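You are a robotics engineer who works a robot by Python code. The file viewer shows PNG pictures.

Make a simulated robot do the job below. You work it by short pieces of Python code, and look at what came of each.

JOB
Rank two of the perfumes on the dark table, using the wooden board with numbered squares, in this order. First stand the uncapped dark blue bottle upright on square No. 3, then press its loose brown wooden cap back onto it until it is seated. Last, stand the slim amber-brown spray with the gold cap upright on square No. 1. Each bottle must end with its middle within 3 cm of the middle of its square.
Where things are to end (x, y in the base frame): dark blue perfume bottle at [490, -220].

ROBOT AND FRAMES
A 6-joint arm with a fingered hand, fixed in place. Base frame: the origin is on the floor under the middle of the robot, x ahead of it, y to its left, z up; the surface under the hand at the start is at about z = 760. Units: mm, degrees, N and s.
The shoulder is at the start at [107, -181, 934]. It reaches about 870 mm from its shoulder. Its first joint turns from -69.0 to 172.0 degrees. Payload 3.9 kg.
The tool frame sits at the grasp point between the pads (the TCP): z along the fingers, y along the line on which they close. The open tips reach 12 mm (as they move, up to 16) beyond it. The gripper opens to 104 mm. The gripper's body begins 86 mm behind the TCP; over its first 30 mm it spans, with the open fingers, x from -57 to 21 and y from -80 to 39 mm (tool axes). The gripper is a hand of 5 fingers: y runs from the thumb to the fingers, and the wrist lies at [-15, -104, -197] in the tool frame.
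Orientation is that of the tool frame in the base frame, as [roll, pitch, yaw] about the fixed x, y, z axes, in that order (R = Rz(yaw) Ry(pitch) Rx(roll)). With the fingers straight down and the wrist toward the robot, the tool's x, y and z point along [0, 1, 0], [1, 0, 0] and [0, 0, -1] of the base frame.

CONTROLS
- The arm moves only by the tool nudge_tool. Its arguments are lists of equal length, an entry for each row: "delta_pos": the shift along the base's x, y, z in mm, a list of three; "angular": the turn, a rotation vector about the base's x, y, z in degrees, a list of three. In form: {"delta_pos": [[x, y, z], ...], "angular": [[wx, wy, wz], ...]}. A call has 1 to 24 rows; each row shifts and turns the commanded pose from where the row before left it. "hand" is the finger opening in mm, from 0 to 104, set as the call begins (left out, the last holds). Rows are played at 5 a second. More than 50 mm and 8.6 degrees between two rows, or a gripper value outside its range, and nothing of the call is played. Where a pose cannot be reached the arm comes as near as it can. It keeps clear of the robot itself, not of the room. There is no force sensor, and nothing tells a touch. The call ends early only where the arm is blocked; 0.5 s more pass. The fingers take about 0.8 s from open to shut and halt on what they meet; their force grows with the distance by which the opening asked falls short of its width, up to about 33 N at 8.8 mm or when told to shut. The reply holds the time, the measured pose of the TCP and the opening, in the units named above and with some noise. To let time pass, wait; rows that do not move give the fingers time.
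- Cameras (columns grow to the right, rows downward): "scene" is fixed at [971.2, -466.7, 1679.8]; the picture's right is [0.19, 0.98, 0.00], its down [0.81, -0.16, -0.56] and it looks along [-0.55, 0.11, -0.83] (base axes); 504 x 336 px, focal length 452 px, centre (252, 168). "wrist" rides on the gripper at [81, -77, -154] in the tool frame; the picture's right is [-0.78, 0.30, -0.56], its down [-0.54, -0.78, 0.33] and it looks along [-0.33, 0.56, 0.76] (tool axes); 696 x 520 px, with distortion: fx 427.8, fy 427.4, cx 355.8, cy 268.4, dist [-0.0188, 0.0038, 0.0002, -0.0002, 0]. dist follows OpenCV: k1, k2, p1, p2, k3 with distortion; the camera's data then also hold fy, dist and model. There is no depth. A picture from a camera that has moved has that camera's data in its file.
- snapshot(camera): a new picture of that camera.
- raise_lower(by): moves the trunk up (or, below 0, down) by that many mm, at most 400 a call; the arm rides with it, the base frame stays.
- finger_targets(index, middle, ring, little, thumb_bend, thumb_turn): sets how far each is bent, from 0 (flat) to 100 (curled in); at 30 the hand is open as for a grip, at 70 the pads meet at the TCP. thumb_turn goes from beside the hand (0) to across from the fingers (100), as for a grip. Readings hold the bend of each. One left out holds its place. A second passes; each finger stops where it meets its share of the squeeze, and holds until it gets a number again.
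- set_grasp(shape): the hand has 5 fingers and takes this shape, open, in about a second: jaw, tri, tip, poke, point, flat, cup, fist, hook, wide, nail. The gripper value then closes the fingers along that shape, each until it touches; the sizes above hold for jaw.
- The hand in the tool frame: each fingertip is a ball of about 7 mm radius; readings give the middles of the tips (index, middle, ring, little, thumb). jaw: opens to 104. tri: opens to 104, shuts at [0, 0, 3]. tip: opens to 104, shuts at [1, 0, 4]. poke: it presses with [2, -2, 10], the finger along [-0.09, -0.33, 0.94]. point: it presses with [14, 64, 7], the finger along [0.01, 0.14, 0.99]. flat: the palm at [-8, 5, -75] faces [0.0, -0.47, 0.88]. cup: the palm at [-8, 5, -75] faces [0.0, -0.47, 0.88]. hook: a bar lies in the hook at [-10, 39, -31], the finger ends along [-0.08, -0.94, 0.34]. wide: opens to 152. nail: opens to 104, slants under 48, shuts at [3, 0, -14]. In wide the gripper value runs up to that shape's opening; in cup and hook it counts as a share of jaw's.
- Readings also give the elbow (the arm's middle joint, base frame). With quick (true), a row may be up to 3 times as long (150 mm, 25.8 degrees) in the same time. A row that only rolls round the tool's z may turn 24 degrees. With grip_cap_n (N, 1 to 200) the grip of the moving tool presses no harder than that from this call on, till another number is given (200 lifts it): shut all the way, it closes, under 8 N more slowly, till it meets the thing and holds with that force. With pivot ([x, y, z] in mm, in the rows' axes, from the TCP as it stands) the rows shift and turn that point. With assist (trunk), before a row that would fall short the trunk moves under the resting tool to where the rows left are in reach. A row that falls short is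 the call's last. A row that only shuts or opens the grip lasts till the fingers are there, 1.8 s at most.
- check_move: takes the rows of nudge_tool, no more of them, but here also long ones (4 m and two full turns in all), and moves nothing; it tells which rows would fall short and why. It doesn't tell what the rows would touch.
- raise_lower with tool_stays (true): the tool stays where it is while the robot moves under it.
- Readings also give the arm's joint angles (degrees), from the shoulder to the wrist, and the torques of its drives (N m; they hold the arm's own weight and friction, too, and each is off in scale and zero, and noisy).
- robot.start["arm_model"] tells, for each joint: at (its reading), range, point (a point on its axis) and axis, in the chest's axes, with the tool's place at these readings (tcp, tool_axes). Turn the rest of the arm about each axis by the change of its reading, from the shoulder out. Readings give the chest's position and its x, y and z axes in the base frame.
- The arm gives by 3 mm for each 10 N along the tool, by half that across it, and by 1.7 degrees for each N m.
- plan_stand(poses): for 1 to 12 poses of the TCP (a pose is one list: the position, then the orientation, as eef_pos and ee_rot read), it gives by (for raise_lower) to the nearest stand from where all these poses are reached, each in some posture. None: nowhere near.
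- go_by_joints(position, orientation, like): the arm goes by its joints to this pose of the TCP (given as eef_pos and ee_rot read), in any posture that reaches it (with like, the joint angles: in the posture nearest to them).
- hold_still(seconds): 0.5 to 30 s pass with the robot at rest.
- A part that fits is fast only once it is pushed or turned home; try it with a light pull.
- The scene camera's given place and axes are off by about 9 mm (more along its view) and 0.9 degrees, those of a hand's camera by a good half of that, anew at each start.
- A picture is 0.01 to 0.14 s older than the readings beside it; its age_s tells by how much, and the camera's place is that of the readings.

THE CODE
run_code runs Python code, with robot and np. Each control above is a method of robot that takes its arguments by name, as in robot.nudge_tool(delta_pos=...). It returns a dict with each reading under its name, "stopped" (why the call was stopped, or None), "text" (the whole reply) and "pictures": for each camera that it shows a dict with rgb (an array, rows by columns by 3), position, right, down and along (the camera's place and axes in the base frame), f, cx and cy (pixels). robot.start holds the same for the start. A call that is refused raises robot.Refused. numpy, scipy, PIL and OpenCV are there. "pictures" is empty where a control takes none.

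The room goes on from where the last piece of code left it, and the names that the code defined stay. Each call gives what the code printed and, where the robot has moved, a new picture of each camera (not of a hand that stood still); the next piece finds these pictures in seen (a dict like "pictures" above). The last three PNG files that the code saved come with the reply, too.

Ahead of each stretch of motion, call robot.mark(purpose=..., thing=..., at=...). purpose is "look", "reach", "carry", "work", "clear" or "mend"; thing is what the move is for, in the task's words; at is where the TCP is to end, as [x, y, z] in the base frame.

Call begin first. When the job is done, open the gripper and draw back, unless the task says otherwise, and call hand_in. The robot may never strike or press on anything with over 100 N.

Request:
begin()

```text
The code runs in /workdir/runs/start0.
time_s: 0.0
eef_pos: [291.4, -406.5, 1059.0]
ee_rot: [-180.0, -0.1, 90.0]
finger_gap: 103.7
shape: jaw
bend: [30.0, 30.0, 30.0, 30.0, 30.0, 97.0]
fingertips: [[5.3, 57.5, 3.3], [-11.4, 58.9, 3.7], [-28.3, 58.8, 0.2], [-42.9, 56.9, -19.5], [-0.3, -59.4, 2.0]]
joint angles: [89.1, 111.4, 0.0, 122.0, 123.3, -104.9, 30.5]
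joint torques: [-0.34, 5.97, -0.12, -3.56, -0.78, 0.81, 0.01]
elbow: [6.4, -488.5, 1004.2]
trunk travel left (down, up): [-71.0, 386.0]
chest position: [71.5, -3.2, 948.3]
chest axes: [[0.9261, 0.0016, -0.3772], [-0.0002, 1.0, 0.0038], [0.3772, -0.0034, 0.9261]]
at 0 s; pictures: scene, wrist
```

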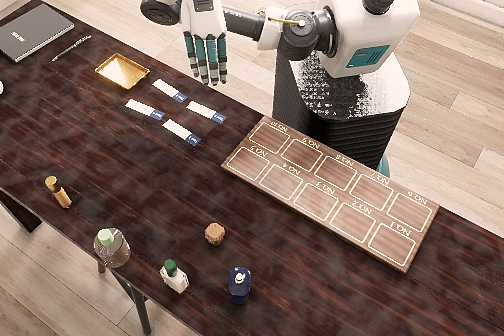

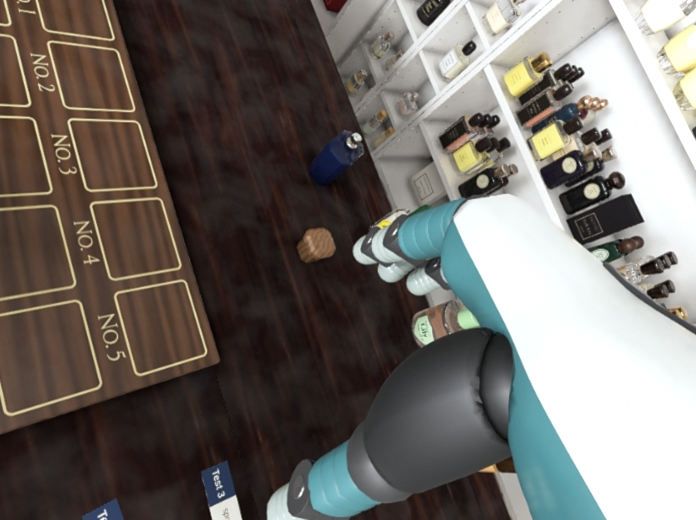

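```python
import numpy as np, cv2
from PIL import Image
S=robot.start
print(S.keys())
for k,v in S.items():
    if k not in('pictures','text'): print(k,v)
for c,p in S['pictures'].items():
    print(c,{k:v for k,v in p.items() if k!='rgb'})
im=S['pictures']['scene']['rgb']
Image.fromarray(im).resize((1512,1008),Image.LANCZOS).save('scene3.png')
im=S['pictures']['wrist']['rgb']
Image.fromarray(im).resize((1392,1040),Image.LANCZOS).save('wrist2.png')
```

```text
dict_keys(['stopped', 'text', 'time_s', 'eef_pos', 'ee_rot', 'finger_gap', 'shape', 'bend', 'fingertips', 'joint angles', 'joint torques', 'elbow', 'trunk travel left (down, up)', 'chest position', 'chest axes', 'pictures', 'arm_model'])
stopped None
time_s 0.0
eef_pos [291.4, -406.5, 1059.0]
ee_rot [-180.0, -0.1, 90.0]
finger_gap 103.7
shape jaw
bend [30.0, 30.0, 30.0, 30.0, 30.0, 97.0]
fingertips [[5.3, 57.5, 3.3], [-11.4, 58.9, 3.7], [-28.3, 58.8, 0.2], [-42.9, 56.9, -19.5], [-0.3, -59.4, 2.0]]
joint angles [89.1, 111.4, 0.0, 122.0, 123.3, -104.9, 30.5]
joint torques [-0.34, 5.97, -0.12, -3.56, -0.78, 0.81, 0.01]
elbow [6.4, -488.5, 1004.2]
trunk travel left (down, up) [-71.0, 386.0]
chest position [71.5, -3.2, 948.3]
chest axes [[0.9261, 0.0016, -0.3772], [-0.0002, 1.0, 0.0038], [0.3772, -0.0034, 0.9261]]
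arm_model {'at': [89.1, 111.44, 0.0, 122.02, 123.29, -104.89, 30.49], 'range': [[-66.0, 170.0], [-23.0, 147.0], [0.0, 0.0], [2.0, 144.0], [-164.0, 164.0], [-115.0, 115.0], [-172.0, 172.0]], 'point': [[38.1, -108.0, 1.0], [38.0, -177.7, 1.2], [1.6, -270.1, 2.1], [-83.0, -485.5, 33.9], [-72.0, -460.9, 131.7], [-13.6, -411.7, 332.8], [33.6, -412.0, 304.7]], 'axis': [[-0.0014, -1.0, 0.0035], [-0.0142, -0.0035, -0.9999], [0.0, 0.0, 0.0], [-0.9302, 0.3669, 0.0119], [0.2065, 0.4962, 0.8433], [0.2569, -0.8591, 0.4426], [0.8593, -0.0065, -0.5114]], 'slides': [False, False, False, False, False, False, False], 'tcp': [157.8, -398.3, 189.7], 'tool_axes': [[0.003, 1.0, -0.0077], [0.9256, 0.0001, 0.3785], [0.3785, -0.0083, -0.9256]]}
scene {'position': array([ 971.2, -466.7, 1679.8]), 'right': array([0.189, 0.982, 0.   ]), 'down': array([ 0.8106, -0.156 , -0.5644]), 'along': array([-0.5542,  0.1066, -0.8255]), 'f': 452.2, 'cx': 252.0, 'cy': 168.0, 'age_s': 0.044}
wrist {'position': array([ 213.7, -324.9, 1212.7]), 'right': array([ 0.2969, -0.7757,  0.5569]), 'down': array([-0.7765, -0.5356, -0.3321]), 'along': array([ 0.5558, -0.3337, -0.7614]), 'f': 427.8, 'cx': 355.8, 'cy': 268.4, 'fy': 427.4, 'dist': array([-0.0188,  0.0038,  0.0002, -0.0002,  0.    ]), 'model': 'radial', 'age_s': 0.036}
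at 0 s; pictures: scene3.png, wrist2.png
```

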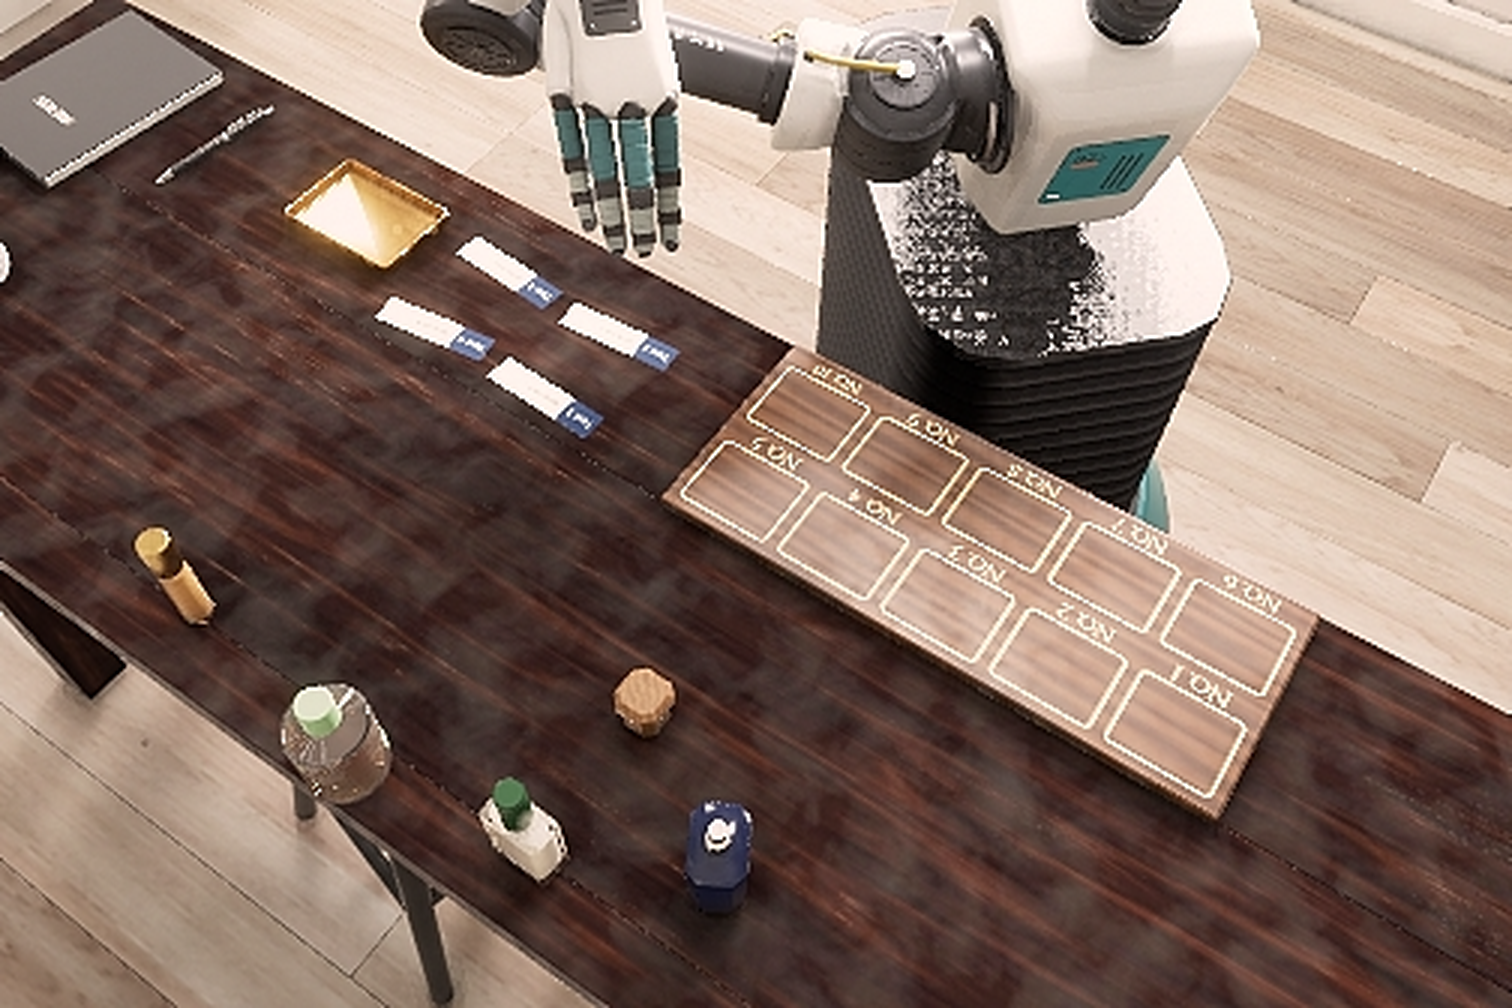

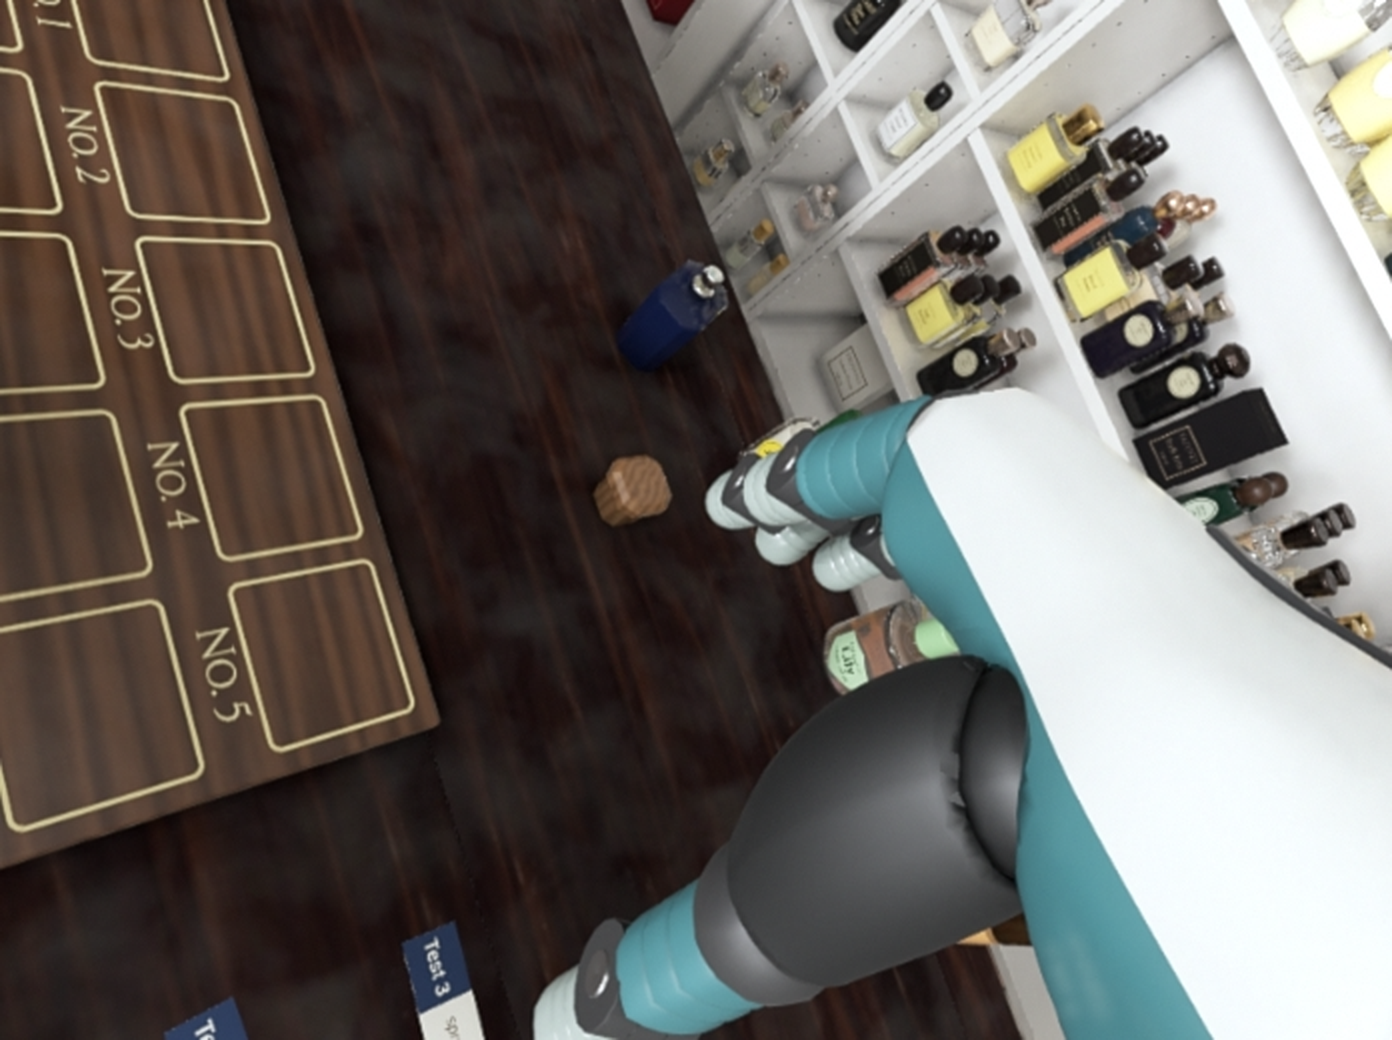

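```python
from scipy.spatial.transform import Rotation as Rot
def ray(p,u,v):
    if 'dist' in p:
        K=np.array([[p['f'],0,p['cx']],[0,p['fy'],p['cy']],[0,0,1]])
        x,y=cv2.undistortPoints(np.array([[[u,v]]],float),K,np.array(p['dist'])).ravel()
    else:
        x=(u-p['cx'])/p['f']; y=(v-p['cy'])/p['f']
    d=x*np.array(p['right'])+y*np.array(p['down'])+np.array(p['along'])
    return np.array(p['position'],float),d/np.linalg.norm(d)
def onz(p,u,v,z):
    o,d=ray(p,u,v); return o+d*(z-o[2])/d[2]
def proj(p,X):
    X=np.atleast_2d(X)-np.array(p['position'])
    c=np.stack([X@p['right'],X@p['down'],X@p['along']],1)
    x=c[:,0]/c[:,2];y=c[:,1]/c[:,2]
    if 'dist' in p:
        k1,k2,p1,p2,k3=p['dist'];r2=x*x+y*y;f=1+k1*r2+k2*r2*r2+k3*r2**3
        x,y=x*f+2*p1*x*y+p2*(r2+2*x*x),y*f+p1*(r2+2*y*y)+2*p2*x*y
    return np.stack([x*p['f']+p['cx'],y*p.get('fy',p['f'])+p['cy']],1)
def tri(rays):
    A=np.zeros((3,3));b=np.zeros(3)
    for o,d in rays:
        M=np.eye(3)-np.outer(d,d);A+=M;b+=M@o
    X=np.linalg.solve(A,b)
    return X,[np.linalg.norm(np.cross(X-o,d)) for o,d in rays]
def crop(p,u0,v0,u1,v1,s,name,gam=1.0,pts=None):
    im=p['rgb'][v0:v1,u0:u1].astype(float)/255
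    im=(im**gam*255).astype(np.uint8)
    im=cv2.resize(im,None,fx=s,fy=s,interpolation=cv2.INTER_CUBIC)
    if pts is not None:
        for u,v in pts:
            cv2.circle(im,(int(round((u-u0+.5)*s-.5)),int(round((v-v0+.5)*s-.5))),2,(0,255,0),-1)
    Image.fromarray(im).save(name); return im
sc0=S['pictures']['scene'];w0=S['pictures']['wrist']
def s3(u,v): return ((u+.5)/3-.5,(v+.5)/3-.5)
def w2(u,v): return ((u+.5)/2-.5,(v+.5)/2-.5)
pairs={'board corner5':((663,497),(438,724)),'cap top':((645,690),(640,485)),'nozzle':((718,828),(712,276)),
'sq3':((947,606),(226,310)),'sq5':((745,492),(321,654)),'sq4':((843,547),(271,476)),'sq2':((1058,668),(183,154)),'test3':((586,438),(455,922))}
for k,(a,b) in pairs.items():
    X,e=tri([ray(sc0,*s3(*a)),ray(w0,*w2(*b))]);print(k,X.round(1),np.round(e,1))
for k,a in {'sq1':(1175,735),'sq3':(947,606),'amber base':(200,612),'blue base':(718,885),'cap':(645,715),'lily':(345,775),'green':(535,860)}.items():
    print(k,onz(sc0,*s3(*a),760).round(1),onz(sc0,*s3(*a),772).round(1))
crop(sc0,150,205,270,315,9,'a.png',0.7)
crop(w0,280,110,400,280,7,'b.png',0.6)
crop(sc0,25,160,145,280,8,'c.png',0.7)
```

```text
board corner5 [ 339.7 -418.2  769.8] [5.1 5.1]
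cap top [ 521.3 -456.7  792.3] [6.1 6.1]
nozzle [ 653.9 -425.   846. ] [6. 6.]
sq3 [ 479.3 -216.8  768.1] [5.4 5.4]
sq5 [ 344.4 -351.2  766.6] [4.9 4.9]
sq4 [ 411.6 -283.9  767.6] [5.3 5.3]
sq2 [ 546.9 -148.9  768.8] [5.7 5.7]
test3 [ 260.6 -473.2  759.5] [4.9 4.9]
sq1 [613.2 -84.5 760. ] [617.9 -89.5 772. ]
sq3 [ 475.7 -220.2  760. ] [ 482.1 -223.4  772. ]
amber base [ 370.8 -793.3  760. ] [ 378.7 -789.   772. ]
blue base [ 660.2 -434.3  760. ] [ 664.3 -434.7  772. ]
cap [ 523.5 -465.3  760. ] [ 529.3 -465.3  772. ]
lily [ 529.6 -685.1  760. ] [ 535.4 -682.3  772. ]
green [ 618.7 -556.4  760. ] [ 623.3 -555.2  772. ]
at 0 s; pictures: a.png, b.png, c.png
```

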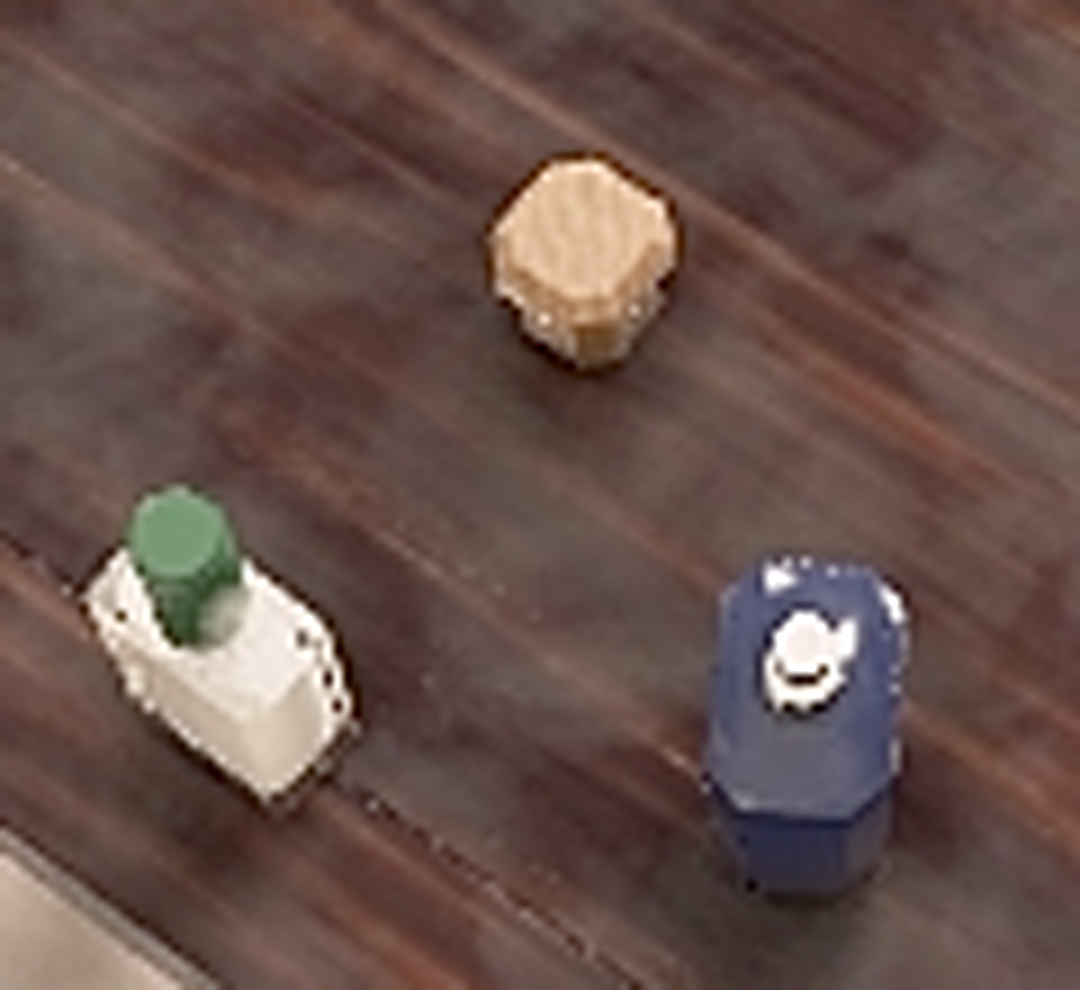

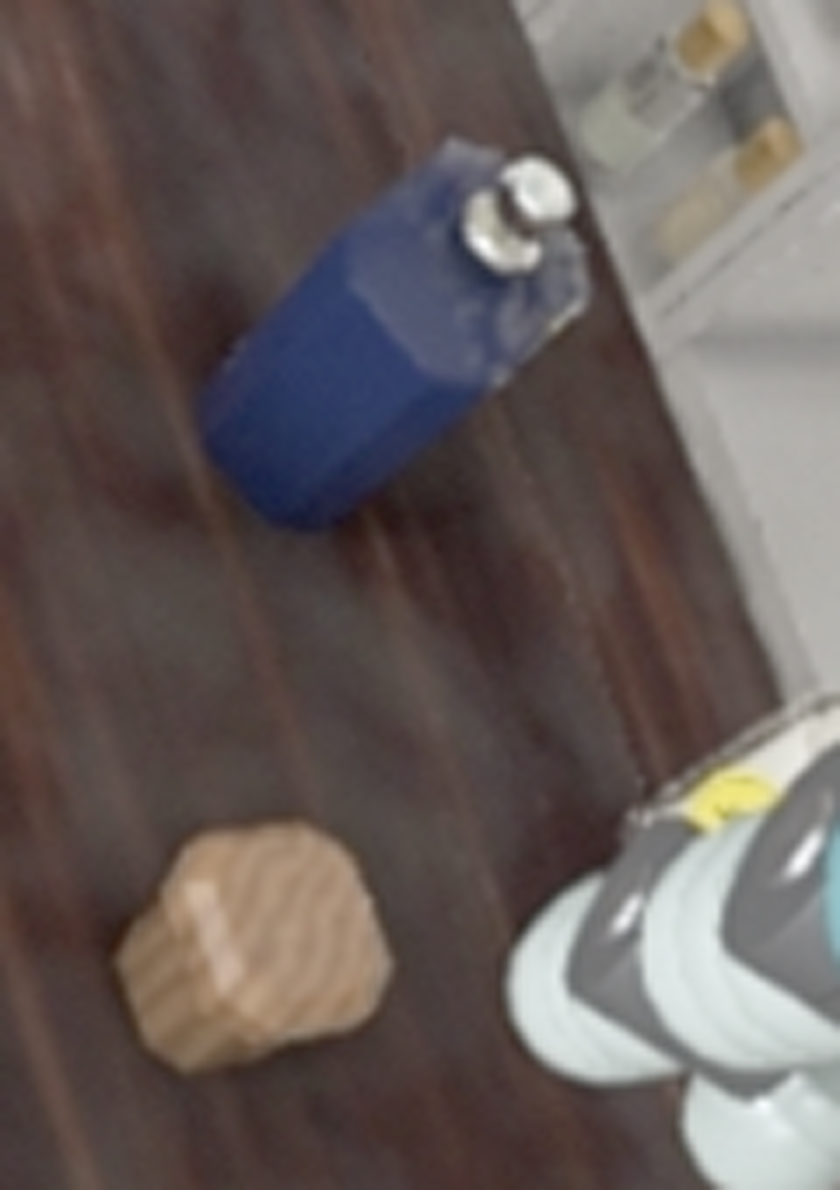

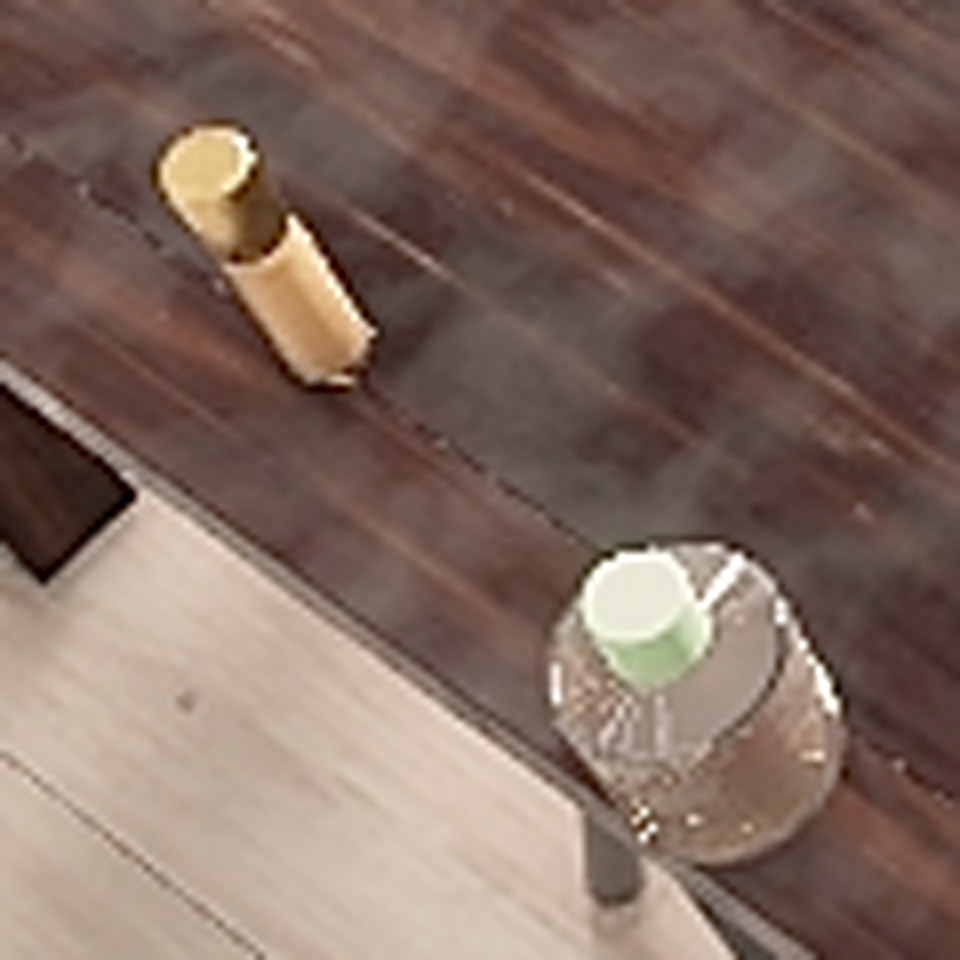

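```python
def avgsnap(cam,n=6):
    ps=[robot.snapshot(camera=cam) for _ in range(n)]
    p=dict(ps[-1]['pictures'][cam])
    p['rgb']=np.mean([q['pictures'][cam]['rgb'].astype(float) for q in ps],0).round().astype(np.uint8)
    for k in('position','right','down','along'):
        p[k]=np.mean([q['pictures'][cam][k] for q in ps],0)
    p['eef']=np.array([q['eef_pos'] for q in ps if 'eef_pos' in q]);p['rot']=np.array([q['ee_rot'] for q in ps if 'ee_rot' in q])
    return p,ps
sc0a,ps=avgsnap('scene');print(ps[0]['text'])
w0a,ps=avgsnap('wrist');print(ps[0]['text']);print([q['pictures']['wrist']['position'] for q in ps],[q['pictures']['wrist']['along'] for q in ps])
e1=np.array([1,1,0])/2**.5;e2=np.array([1,-1,0])/2**.5
def ortho(p,O,ea,eb,na,nb,res):
    a,b=np.meshgrid(np.arange(na)*res,np.arange(nb)*res)
    X=O+a.reshape(-1,1)*ea+b.reshape(-1,1)*eb
    uv=proj(p,X).astype(np.float32).reshape(nb,na,2)
    return cv2.remap(p['rgb'],uv[...,0],uv[...,1],cv2.INTER_CUBIC)
O=np.array([480,-218,768.])-280*e1-190*e2
A=ortho(sc0a,O,e1,e2,1120,560,.5);B=ortho(w0a,O,e1,e2,1120,560,.5)
Image.fromarray(np.vstack([A,B])).save('a.png')
```

```text
taken
taken
[array([ 213.7, -324.9, 1212.7]), array([ 213.7, -324.9, 1212.7]), array([ 213.7, -324.9, 1212.7]), array([ 213.7, -324.9, 1212.7]), array([ 213.7, -324.9, 1212.7]), array([ 213.7, -324.9, 1212.7])] [array([ 0.5558, -0.3337, -0.7614]), array([ 0.5558, -0.3337, -0.7614]), array([ 0.5558, -0.3337, -0.7614]), array([ 0.5558, -0.3337, -0.7614]), array([ 0.5558, -0.3337, -0.7614]), array([ 0.5558, -0.3337, -0.7614])]
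at 0 s; pictures: a.png
```

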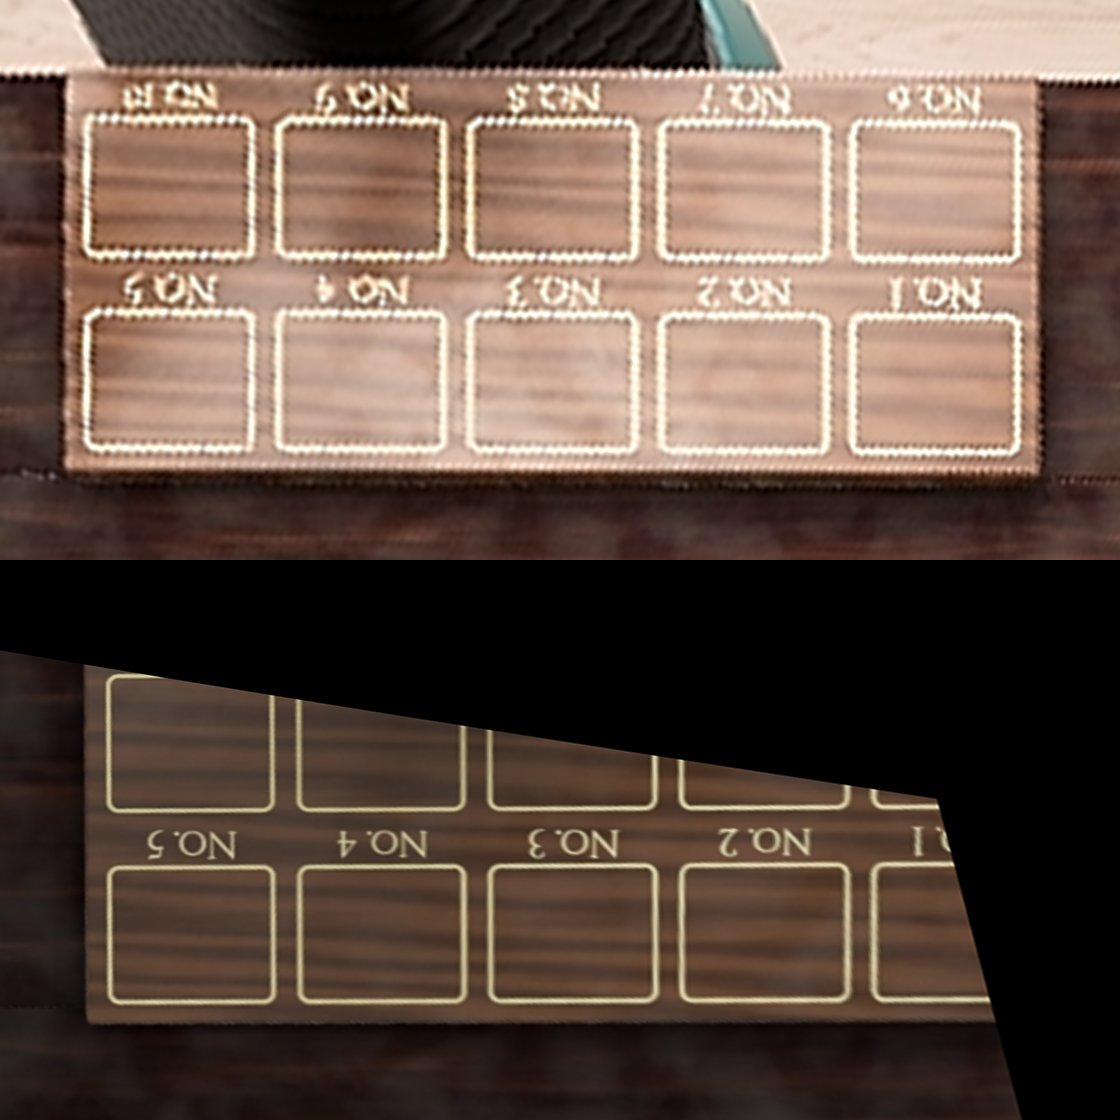

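```python
from scipy.optimize import least_squares
from scipy.ndimage import map_coordinates, gaussian_filter
def corr(p,c):
    R=np.stack([p['right'],p['down'],p['along']],1)
    U,_,Vt=np.linalg.svd(R);R=U@Vt
    q=dict(p);q['position']=np.array(p['position'])+R@c[:3]
    R2=R@Rot.from_rotvec(np.radians(c[3:6])).as_matrix()
    q['right'],q['down'],q['along']=R2.T
    return q
# board: x,y,z of square 3 centre, yaw, pitch a, pitch b, half w, half h
def bax(b):
    t=np.radians(b[3]);return np.array([np.cos(t),np.sin(t),0]),np.array([np.sin(t),-np.cos(t),0])
samples=[]
for i in range(-2,3):
    for j in(0,-1):
        for s in(-1,1):
            for t in np.linspace(-.7,.7,6):
                samples.append((i,j,s,t,0));samples.append((i,j,t,s,1))
samples=np.array(samples)
def bpts(b,sm):
    ea,eb=bax(b)
    return b[:3]+np.outer(sm[:,0]*b[4]+sm[:,2]*b[6],ea)+np.outer(sm[:,1]*b[5]+sm[:,3]*b[7],eb)
def bobs(p,b,rng=4.0,thr=25):
    ea,eb=bax(b);X=bpts(b,samples);g=p['rgb'].astype(float);g=(g[...,0]+g[...,1])/2
    H,W=g.shape;out=[];offs=np.arange(-rng-2,rng+2.01,.2)
    for sm,x in zip(samples,X):
        n,t=(ea,eb) if sm[4]==0 else (eb,ea)
        if (x-p['position'])@p['along']<50: continue
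        P=x+offs[:,None,None]*n+np.linspace(-4,4,9)[None,:,None]*t
        uv=proj(p,P.reshape(-1,3))
        if uv.min()<2 or uv[:,0].max()>W-3 or uv[:,1].max()>H-3: continue
        pr2=map_coordinates(g,[uv[:,1],uv[:,0]],order=1).reshape(len(offs),9);pr=pr2.mean(1)
        k=np.argmax(pr)
        if k<10 or k>len(offs)-11: continue
        lo=max(pr[:k].min(),pr[k:].min())
        if pr[k]-lo<thr: continue
        h=(pr[k]+lo)/2;a=k;c=k
        while a>0 and pr[a]>h:a-=1
        while c<len(pr)-1 and pr[c]>h:c+=1
        if (c-a)*.2>5.5: continue
        w=np.clip(pr[a:c+1]-h,0,None);o=(w*offs[a:c+1]).sum()/w.sum()
        u=proj(p,x+o*n)[0];tt=proj(p,x+o*n+t)[0]-u;tt/=np.linalg.norm(tt)
        out.append(np.r_[sm,u,-tt[1],tt[0]])
    return np.array(out)
def b_from(px,py): 
    X=O+px*.5*e1+py*.5*e2; return np.array([X[0],X[1],768,45,95.6,96,41,33.5])
obs={}
obs['sc0']=(sc0a,'s',bobs(sc0a,b_from(553,381)))
obs['w0']=(w0a,'w',bobs(w0a,b_from(573,933-560)))
ptobs={}
def solve(x0,verbose=True):
    names=list(ptobs)
    def res(x):
        cs,cw,b=x[:6],x[6:12],x[12:20]
        r=[cs[:2]/5,cs[2:3]/8,cs[3:]/.55,cw[:3]/3,cw[3:]/.3,[(b[2]-770)/4]]
        for k,(p,c,o) in obs.items():
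            q=corr(p,cs if c=='s' else cw)
            d=((proj(q,bpts(b,o[:,:5]))-o[:,5:7])*o[:,7:9]).sum(1)
            r.append(d/(0.6 if c=='s' else 1.0))
        for i,nm in enumerate(names):
            X=x[20+3*i:23+3*i]
            for p,c,uv,sg in ptobs[nm]['o']:
                r.append((proj(corr(p,cs if c=='s' else cw),X)[0]-uv)/sg)
            if 'z' in ptobs[nm]: r.append([(X[2]-ptobs[nm]['z'][0])/ptobs[nm]['z'][1]])
        return np.concatenate(r)
    xi=list(x0[:20])
    for nm in names:
        xi+=list(tri([ray(corr(p,x0[:6] if c=='s' else x0[6:12]),*uv) for p,c,uv,sg in ptobs[nm]['o']])[0])
    s=least_squares(res,np.array(xi),loss='soft_l1')
    x=s.x;sd=np.sqrt(np.diag(np.linalg.inv(s.jac.T@s.jac)))
    if verbose:
        print('scene',x[:6].round(2),sd[:6].round(2));print('wrist',x[6:12].round(2),sd[6:12].round(2));print('board',x[12:20].round(2),sd[12:20].round(2))
        for k,(p,c,o) in obs.items():
            q=corr(p,x[:6] if c=='s' else x[6:12]);d=((proj(q,bpts(x[12:20],o[:,:5]))-o[:,5:7])*o[:,7:9]).sum(1)
            print(k,len(o),'med|r|',np.median(abs(d)).round(2),'rms',d.std().round(2))
        for i,nm in enumerate(names):
            X=x[20+3*i:23+3*i]
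            print(nm,X.round(1),sd[20+3*i:23+3*i].round(1),[(proj(corr(p,x[:6] if c=='s' else x[6:12]),X)[0]-uv).round(1).tolist() for p,c,uv,sg in ptobs[nm]['o']])
    return x
def cp(u,v,u0,v0,s): return np.array([(u+.5)/s-.5+u0,(v+.5)/s-.5+v0])
ptobs['nozzle0']={'o':[(sc0a,'s',cp(803,640,150,205,9),.6),(w0a,'w',cp(543,186,280,110,7),.6)]}
ptobs['cap0']={'o':[(sc0a,'s',cp(585,226,150,205,9),.6),(w0a,'w',cp(292,918,280,110,7),.8)]}
X=solve(np.r_[np.zeros(12),b_from(563,377)])
```

```text
scene [ 2.88 -0.91  3.34 -0.21  0.18 -0.28] [4.71 4.03 7.23 0.2  0.21 0.26]
wrist [ 1.79 -0.14 -0.42 -0.39  0.24 -0.05] [3.29 2.8  2.81 0.23 0.28 0.24]
board [ 481.2  -216.    767.9    45.05   95.26   96.15   41.03   33.78] [3.41 3.72 3.82 0.29 0.74 0.75 0.33 0.27]
sc0 240 med|r| 0.03 rms 0.04
w0 157 med|r| 0.04 rms 0.07
nozzle0 [ 656.4 -425.   847.6] [4.1 3.8 3.7] [[0.1, 0.0], [0.0, 0.0]]
cap0 [ 524.1 -456.5  793.1] [3.7 3.7 4. ] [[-0.1, -0.0], [-0.0, -0.0]]
at 0 s; pictures: none, as the robot has not moved
```

```python
sc=corr(sc0a,X[:6]);w=corr(w0a,X[6:12])
for z in (822,828,834):
    print(z)
    print(np.array([onz(sc,*cp(u,v,150,205,9),z)[:2] for u,v in [(720,600),(760,562),(870,568),(907,605),(897,782),(850,820),(742,810),(706,765)]]).round(1).tolist())
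    print(np.array([onz(w,*cp(u,v,280,110,7),z)[:2] for u,v in [(345,240),(352,285),(432,378),(495,385),(587,305),(583,255),(495,150),(450,138)]]).round(1).tolist())
print('bottom',[onz(sc,*cp(u,v,150,205,9),758).round(1) for u,v in[(752,888),(845,895),(885,860)]],[onz(w,*cp(u,v,280,110,7),758).round(1) for u,v in[(200,410),(205,450),(275,525),(325,530)]])
print('cap',np.array([onz(sc,*cp(u,v,150,205,9),790)[:2] for u,v in [(492,232),(555,162),(605,160),(672,205),(677,255),(620,315),(570,315),(497,270)]]).round(1).tolist())
print('cap bottom',[onz(sc,*cp(u,v,150,205,9),758).round(1) for u,v in[(575,368),(615,365),(522,330),(665,305)]],[onz(w,*cp(u,v,280,110,7),758).round(1) for u,v in[(117,965),(148,1050),(190,1075)]])
print('amber base',onz(sc,*cp(328,345,25,160,8),758))
for z in (860,870,880,890):print('amber top',onz(sc,*cp(207,168,25,160,8),z))
A=ortho(sc,np.array([600,-485,828.]),np.array([0,1,0]),np.array([1,0,0]),600,600,.2);B=ortho(w,np.array([600,-485,828.]),np.array([0,1,0]),np.array([1,0,0]),600,600,.2)
C=ortho(sc,np.array([465,-515,791.]),np.array([0,1,0]),np.array([1,0,0]),600,600,.2);D=ortho(w,np.array([465,-515,791.]),np.array([0,1,0]),np.array([1,0,0]),600,600,.2)
Image.fromarray(((np.vstack([np.hstack([A,B]),np.hstack([C,D])])/255)**.6*255).astype(np.uint8)).save('a.png')
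```

```text
822
[[634.3, -440.3], [627.2, -430.2], [633.1, -406.6], [643.0, -400.1], [681.6, -409.5], [687.9, -420.9], [681.5, -443.2], [670.3, -449.2]]
[[639.4, -402.0], [631.0, -407.2], [624.7, -428.6], [633.8, -440.3], [668.0, -450.4], [678.8, -445.3], [686.4, -419.8], [680.6, -410.7]]
828
[[636.6, -440.5], [629.6, -430.5], [635.4, -407.0], [645.3, -400.6], [683.6, -409.9], [689.8, -421.2], [683.5, -443.3], [672.4, -449.3]]
[[632.9, -400.9], [624.6, -405.9], [618.4, -427.1], [627.3, -438.5], [661.0, -448.5], [671.7, -443.5], [679.2, -418.4], [673.5, -409.4]]
834
[[639.0, -440.6], [632.0, -430.7], [637.8, -407.4], [647.6, -401.0], [685.6, -410.3], [691.8, -421.5], [685.5, -443.5], [674.5, -449.4]]
[[626.4, -399.7], [618.3, -404.7], [612.1, -425.5], [620.9, -436.8], [654.1, -446.6], [664.6, -441.6], [672.0, -416.9], [666.4, -408.1]]
bottom [array([ 678.1, -442.4,  758. ]), array([ 683.6, -421.9,  758. ]), array([ 677.4, -411.5,  758. ])] [array([ 642.6, -404.7,  758. ]), array([ 634.6, -409.5,  758. ]), array([ 629.6, -429.4,  758. ]), array([ 636.8, -439.2,  758. ])]
cap [[520.0, -478.6], [504.2, -461.2], [505.9, -449.1], [520.9, -434.9], [534.3, -435.8], [547.3, -451.5], [545.1, -463.2], [530.2, -478.8]]
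cap bottom [array([ 544.1, -464. ,  758. ]), array([ 545.1, -454.2,  758. ]), array([ 531.7, -475.4,  758. ]), array([ 531.5, -439.8,  758. ])] [array([ 518.2, -440.6,  758. ]), array([ 506.4, -452.9,  758. ]), array([ 506.9, -462.2,  758. ])]
amber base [ 373.71918927 -787.38317422  758.        ]
amber top [ 378.15718244 -785.34084896  860.        ]
amber top [ 385.38602867 -781.40266346  870.        ]
amber top [ 392.61487489 -777.46447795  880.        ]
amber top [ 399.84372112 -773.52629245  890.        ]
at 0 s; pictures: a.png
```

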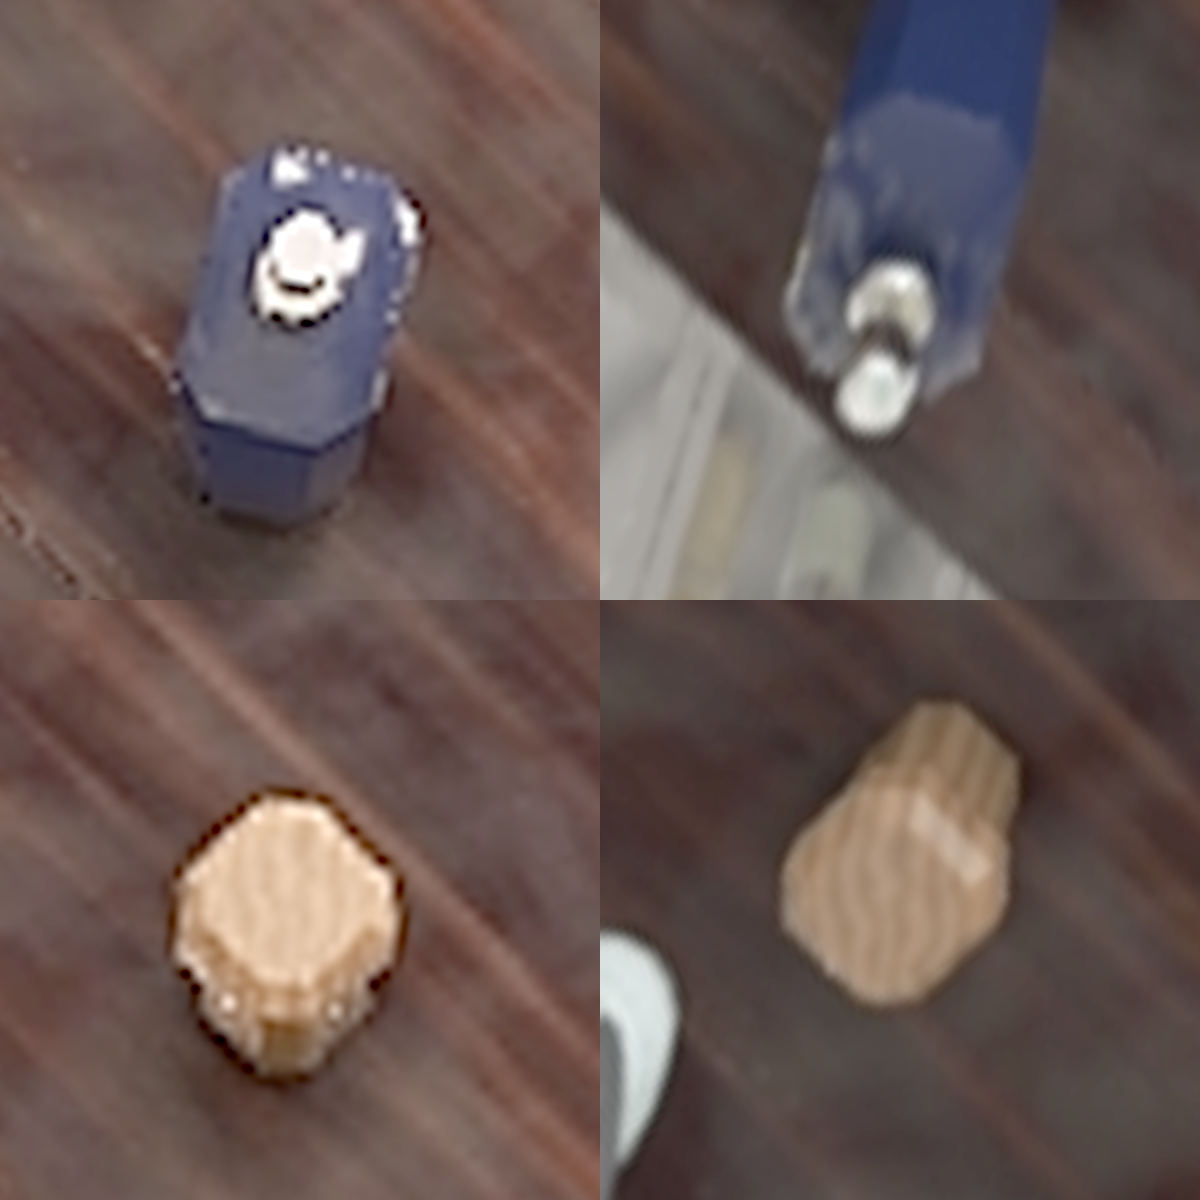

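```python
AM=S['arm_model'];q0=np.array(AM['at']);rngs=np.array(AM['range'])
CH=(np.array(S['chest position']),np.array(S['chest axes']).T)
def fk(q,ch=None,allp=False):
    ch=ch or CH
    R=np.eye(3);t=np.zeros(3);pts=[]
    for i in range(7):
        p=np.array(AM['point'][i]);a=np.array(AM['axis'][i]);pts.append(ch[0]+ch[1]@(R@p+t))
        if i==2: continue
        Ri=Rot.from_rotvec(a/np.linalg.norm(a)*np.radians(q[i]-q0[i])).as_matrix()
        t=R@(p-Ri@p)+t;R=R@Ri
    P=ch[0]+ch[1]@(R@np.array(AM['tcp'])+t);M=ch[1]@R@np.array(AM['tool_axes']).T
    return (P,M,np.array(pts)) if allp else (P,M)
print(fk(q0,allp=True))
idx=[0,1,3,4,5,6]
def ik(P,M,qi,ch=None):
    def f(x):
        q=np.zeros(7);q[idx]=x;p,m=fk(q,ch)
        return np.r_[p-P,200*Rot.from_matrix(m@M.T).as_rotvec()]
    s=least_squares(f,np.clip(qi[idx],rngs[idx,0]+.01,rngs[idx,1]-.01),bounds=(rngs[idx,0],rngs[idx,1]))
    q=np.zeros(7);q[idx]=s.x;return q,np.linalg.norm(s.fun)
def Rdown(phi,tilt=0):
    t=np.radians(phi);y=np.array([np.cos(t),np.sin(t),0]);z=np.array([0,0,-1.]);x=np.cross(y,z)
    return np.stack([x,y,z],1)@Rot.from_euler('x',tilt,degrees=True).as_matrix()
for nm,P in dict(A=(656,-425,803),B=(481,-216,815),C=(524,-456,782),D=(481,-216,862),E=(375,-787,830),F=(616,-81,842)).items():
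    for phi in(-60,-45,-13,15,45,76,105,135):
        q,e=ik(np.array(P,float),Rdown(phi),q0);print(nm,phi,q.round(0),round(e,1),fk(q,allp=True)[2][3].round(0))
```

```text
(array([ 289.27308, -401.8925 , 1062.94547]), array([[-3.26140000e-04,  9.99968340e-01,  1.39419000e-03],
       [ 1.00003098e+00,  2.94060000e-04, -4.54736000e-03],
       [-4.46257000e-03,  1.39291000e-03, -9.99999900e-01]]), array([[ 107.18321, -111.14244,  934.44438],
       [ 107.17998, -180.84328,  934.40246],
       [  73.8279 , -273.30458,  948.61491],
       [   7.51788, -488.94806, 1009.15749],
       [  54.59022, -464.66298, 1095.67435],
       [ 184.51954, -416.05328, 1260.07154],
       [ 217.6322 , -416.18222, 1216.24315]]))
A -60 [  78.   16.    0.   80.  -20. -110.   38.] 0.0 [ 387. -270.  780.]
A -45 [  75.   19.    0.   86.   -8. -109.   28.] 0.0 [ 375. -290.  771.]
A -13 [  72.   30.    0.   91.   22. -105.    9.] 0.0 [ 348. -344.  773.]
A 15 [  75.   36.    0.   86.   45. -103.  -12.] 0.0 [ 338. -375.  795.]
A 45 [  85.   36.    0.   69.   56. -110.  -43.] 0.0 [ 360. -374.  837.]
A 76 [ 111.   29.    0.   21.   40. -115.  -89.] 0.0 [ 398. -341.  959.]
A 105 [ 121.   25.    0.    3.   27. -115. -120.] 32.5 [ 399. -322. 1008.]
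A 135 [  71.   44.    0.   82.   82. -115. -108.] 146.1 [ 305. -413.  802.]
B -60 [ 12. 147.   0. 144.  75. -42. 136.] 79.1 [ 187. -361. 1202.]
B -45 [ 11. 147.   0. 144.  70. -39. 128.] 61.3 [ 188. -361. 1202.]
B -13 [ 12. 147.   0. 144.  64. -30. 106.] 25.8 [ 183. -361. 1203.]
B 15 [  54.   40.    0.  144.   64. -115.   34.] 22.1 [ 265. -395.  736.]
B 45 [  57.   43.    0.  138.   80. -111.   12.] 0.0 [ 271. -405.  752.]
B 76 [  62.   41.    0.  127.   97. -114.  -14.] 0.0 [ 292. -397.  762.]
B 105 [  62.   43.    0.  121.  112. -115.  -37.] 29.3 [ 286. -408.  771.]
B 135 [  60.   48.    0.  122.  121. -115.  -61.] 75.1 [ 268. -427.  779.]
C -60 [  44.   54.    0.  122.   28. -115.   69.] 21.7 [ 206. -449.  765.]
C -45 [  47.   52.    0.  121.   30. -114.   55.] 0.0 [ 219. -442.  762.]
C -13 [ 32.  83.   0. 119.  64. -77.  43.] 15.3 [ 143. -510.  901.]
C 15 [ 31.  90.   0. 109.  91. -64.   5.] 15.9 [ 137. -512.  941.]
C 45 [ 45.  77.   0.  99. 101. -83. -32.] 0.0 [ 163. -504.  878.]
C 76 [  64.   59.    0.   85.   97. -115.  -58.] 4.9 [ 245. -464.  828.]
C 105 [  59.   64.    0.   90.  105. -115.  -80.] 51.1 [ 219. -477.  834.]
C 135 [  51.   70.    0.   99.  108. -115. -105.] 93.5 [ 188. -492.  850.]
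D -60 [ 21. 147.   0. 144.  85. -43. 127.] 86.7 [ 143. -361. 1211.]
D -45 [ 21. 147.   0. 144.  81. -39. 118.] 68.1 [ 144. -361. 1211.]
D -13 [ 22. 147.   0. 144.  78. -29.  93.] 29.0 [ 139. -361. 1212.]
D 15 [  62.   45.    0.  144.   73. -115.   40.] 25.0 [ 279. -416.  775.]
D 45 [  67.   42.    0.  136.   86. -115.   16.] 2.6 [ 300. -404.  781.]
D 76 [  69.   42.    0.  125.  103. -115.  -10.] 6.9 [ 307. -404.  791.]
D 105 [  69.   45.    0.  119.  117. -115.  -33.] 36.3 [ 300. -413.  796.]
D 135 [  67.   48.    0.  120.  127. -115.  -56.] 81.4 [ 284. -428.  801.]
E -60 [ 51.  85.   0.  60.  55. -85.  25.] 28.3 [ 148. -510.  922.]
E -45 [ 53.  86.   0.  56.  65. -82.   6.] 27.1 [ 145. -511.  930.]
E -13 [ 52.  90.   0.  47.  88. -81. -32.] 4.9 [ 134. -512.  948.]
E 15 [ 113.   71.    0.   23.   37. -102.  -74.] 21.7 [ 215. -494.  966.]
E 45 [ 114.   69.    0.   23.   36. -112.  -98.] 56.6 [ 222. -491.  968.]
E 76 [  70.   82.    0.   47.   82. -115. -109.] 92.7 [ 163. -508.  925.]
E 105 [ -30.  120.    0.   18.  156. -108. -160.] 93.1 [ 256. -468. 1011.]
E 135 [ -16.  120.    0.   41.  131. -103. -172.] 92.6 [ 232. -468. 1045.]
F -60 [  3. 147.   0. 138.  32. -27. 172.] 175.7 [ 225. -361. 1188.]
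F -45 [  2. 147.   0. 135.  23. -25. 168.] 155.5 [ 230. -361. 1185.]
F -13 [  1. 147.   0. 128.   4. -13. 160.] 116.0 [ 233. -361. 1184.]
F 15 [  74.  -23.    0.  104.  -14. -115.  -13.] 26.1 [364. -51. 768.]
F 45 [  72.  -10.    0.  107.   22. -115.  -21.] 51.7 [ 375. -122.  747.]
F 76 [  74.    5.    0.  102.   62. -115.  -29.] 58.6 [ 386. -209.  756.]
F 105 [  75.    9.    0.   97.   79. -115.  -46.] 86.3 [ 387. -234.  763.]
F 135 [  74.   13.    0.   97.   92. -115.  -63.] 134.7 [ 379. -255.  757.]
at 0 s; pictures: none, as the robot has not moved
```

```python
import time
AX=[np.array(a)/max(np.linalg.norm(a),1e-9) for a in AM['axis']];PT=np.array(AM['point']);TCP0=np.array(AM['tcp']);TA=np.array(AM['tool_axes']).T
U,_,Vt=np.linalg.svd(TA);TA=U@Vt
def rod(a,t):
    K=np.array([[0,-a[2],a[1]],[a[2],0,-a[0]],[-a[1],a[0],0]]);return np.eye(3)+np.sin(t)*K+(1-np.cos(t))*K@K
def fkj(q,ch):
    R=np.eye(3);t=np.zeros(3);pts=[];axs=[]
    for i in idx:
        pts.append(R@PT[i]+t);axs.append(R@AX[i])
        Ri=rod(AX[i],np.radians(q[i]-q0[i]));t=R@(PT[i]-Ri@PT[i])+t;R=R@Ri
    pts=ch[0]+np.array(pts)@ch[1].T;axs=np.array(axs)@ch[1].T
    P=ch[0]+ch[1]@(R@TCP0+t);M=ch[1]@R@TA
    J=np.vstack([np.cross(axs,P-pts).T,200*axs.T])
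    return P,M,J,pts
def ik2(P,M,qi,ch,n=40):
    q=qi.copy()
    for _ in range(n):
        p,m,J,pts=fkj(q,ch);e=np.r_[P-p,200*cv2.Rodrigues(M@m.T)[0].ravel()]
        if np.linalg.norm(e)<.05:break
        d=np.degrees(np.linalg.solve(J.T@J+25*np.eye(6),J.T@e));d*=min(1,20/abs(d).max())
        q[idx]=np.clip(q[idx]+d,rngs[idx,0],rngs[idx,1])
    return q,np.linalg.norm(e),pts,np.linalg.svd(J)[1][-1]
def chest(dz,tilt):
    t=np.radians(tilt);return (np.array([189.6*np.sin(t),-3.2,948.3+dz]),Rot.from_euler('y',t).as_matrix())
KP=dict(A=(656,-425,803),B=(481,-216,815),C=(524,-456,782),D=(481,-216,862),E=(375,-787,830),F=(616,-81,842))
seeds=[np.array(s,float) for s in([60,60,0,90,60,-70,0],[30,20,0,90,10,-70,0],[40,100,0,90,100,-60,0])]
for dz,tl in[(150,0),(150,14),(250,0),(250,10)]:
    ch=chest(dz,tl);print('---',dz,tl)
    for nm,P in KP.items():
        s=''
        for phi in(-75,-45,-13,15,45,76,105):
            best=None
            for sd in seeds:
                q,e,pts,sv=ik2(np.array(P,float),Rdown(phi),sd,ch)
                if e<1:
                    mg=np.minimum(q-rngs[:,0],rngs[:,1]-q)[idx].min()
                    if best is None or mg>best[0]:best=(mg,pts[2][2],sv)
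            s+=f' {phi}:'+('--' if best is None else '%d/%d/%d'%best)
        print(nm,s)
print(robot.plan_stand(poses=[[656,-425,803,180,0,166],[481,-216,815,180,0,135],[524,-456,782,180,0,135],[481,-216,862,180,0,135],[375,-787,830,180,0,60],[616,-81,842,180,0,135]]))
```

```text
--- 150 0
A  -75:29/943/60 -45:35/904/85 -13:38/903/85 15:36/933/63 45:-- 76:-- 105:--
B  -75:2/833/99 -45:3/817/85 -13:12/799/70 15:9/794/58 45:10/815/62 76:1/840/77 105:--
C  -75:13/841/95 -45:24/839/81 -13:37/871/68 15:41/902/64 45:27/916/61 76:5/949/41 105:--
D  -75:1/850/96 -45:2/835/82 -13:4/817/66 15:0/811/51 45:4/833/57 76:-- 105:--
E  -75:45/993/25 -45:50/1082/0 -13:30/1030/8 15:-- 45:-- 76:-- 105:--
F  -75:-- -45:-- -13:-- 15:3/877/102 45:12/885/104 76:6/921/89 105:0/985/47
--- 150 14
A  -75:20/888/88 -45:26/864/98 -13:31/867/92 15:31/892/78 45:22/941/51 76:-- 105:--
B  -75:-- -45:-- -13:8/784/59 15:10/1228/52 45:12/810/47 76:5/832/64 105:--
C  -75:7/820/80 -45:28/1182/73 -13:32/1132/40 15:38/962/36 45:36/935/51 76:8/922/55 105:--
D  -75:-- -45:-- -13:-- 15:-- 45:8/831/43 76:3/853/62 105:--
E  -75:-- -45:-- -13:39/1093/5 15:-- 45:-- 76:-- 105:--
F  -75:-- -45:-- -13:-- 15:-- 45:6/856/88 76:-- 105:--
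--- 250 0
A  -75:23/1039/33 -45:35/985/72 -13:42/983/74 15:42/1021/44 45:-- 76:-- 105:--
B  -75:4/907/107 -45:5/893/93 -13:14/878/85 15:26/875/77 45:23/892/78 76:10/913/88 105:--
C  -75:28/920/99 -45:39/916/99 -13:50/937/92 15:50/963/78 45:35/988/59 76:18/1078/0 105:--
D  -75:2/917/103 -45:4/903/89 -13:13/885/78 15:18/881/67 45:17/901/70 76:6/924/82 105:--
E  -75:48/1040/38 -45:49/1066/30 -13:-- 15:-- 45:-- 76:-- 105:--
F  -75:-- -45:-- -13:-- 15:5/944/106 45:12/954/106 76:17/993/78 105:14/1081/20
--- 250 10
A  -75:32/981/68 -45:37/950/92 -13:44/952/92 15:45/979/69 45:17/1088/0 76:-- 105:--
B  -75:1/896/99 -45:2/885/86 -13:12/868/77 15:20/864/67 45:23/883/68 76:11/901/79 105:--
C  -75:24/903/98 -45:37/908/90 -13:45/942/80 15:51/972/73 45:38/983/64 76:14/1004/42 105:--
D  -75:0/907/94 -45:1/895/81 -13:11/875/69 15:15/869/57 45:17/893/59 76:7/913/72 105:--
E  -75:58/1064/32 -45:59/1110/21 -13:-- 15:-- 45:-- 76:-- 105:--
F  -75:-- -45:-- -13:-- 15:2/927/100 45:11/930/103 76:12/959/98 105:3/1009/62
{'stopped': None, 'text': 'by: None', 'by': None, 'pictures': {}}
at 0 s; pictures: scene, wrist
```

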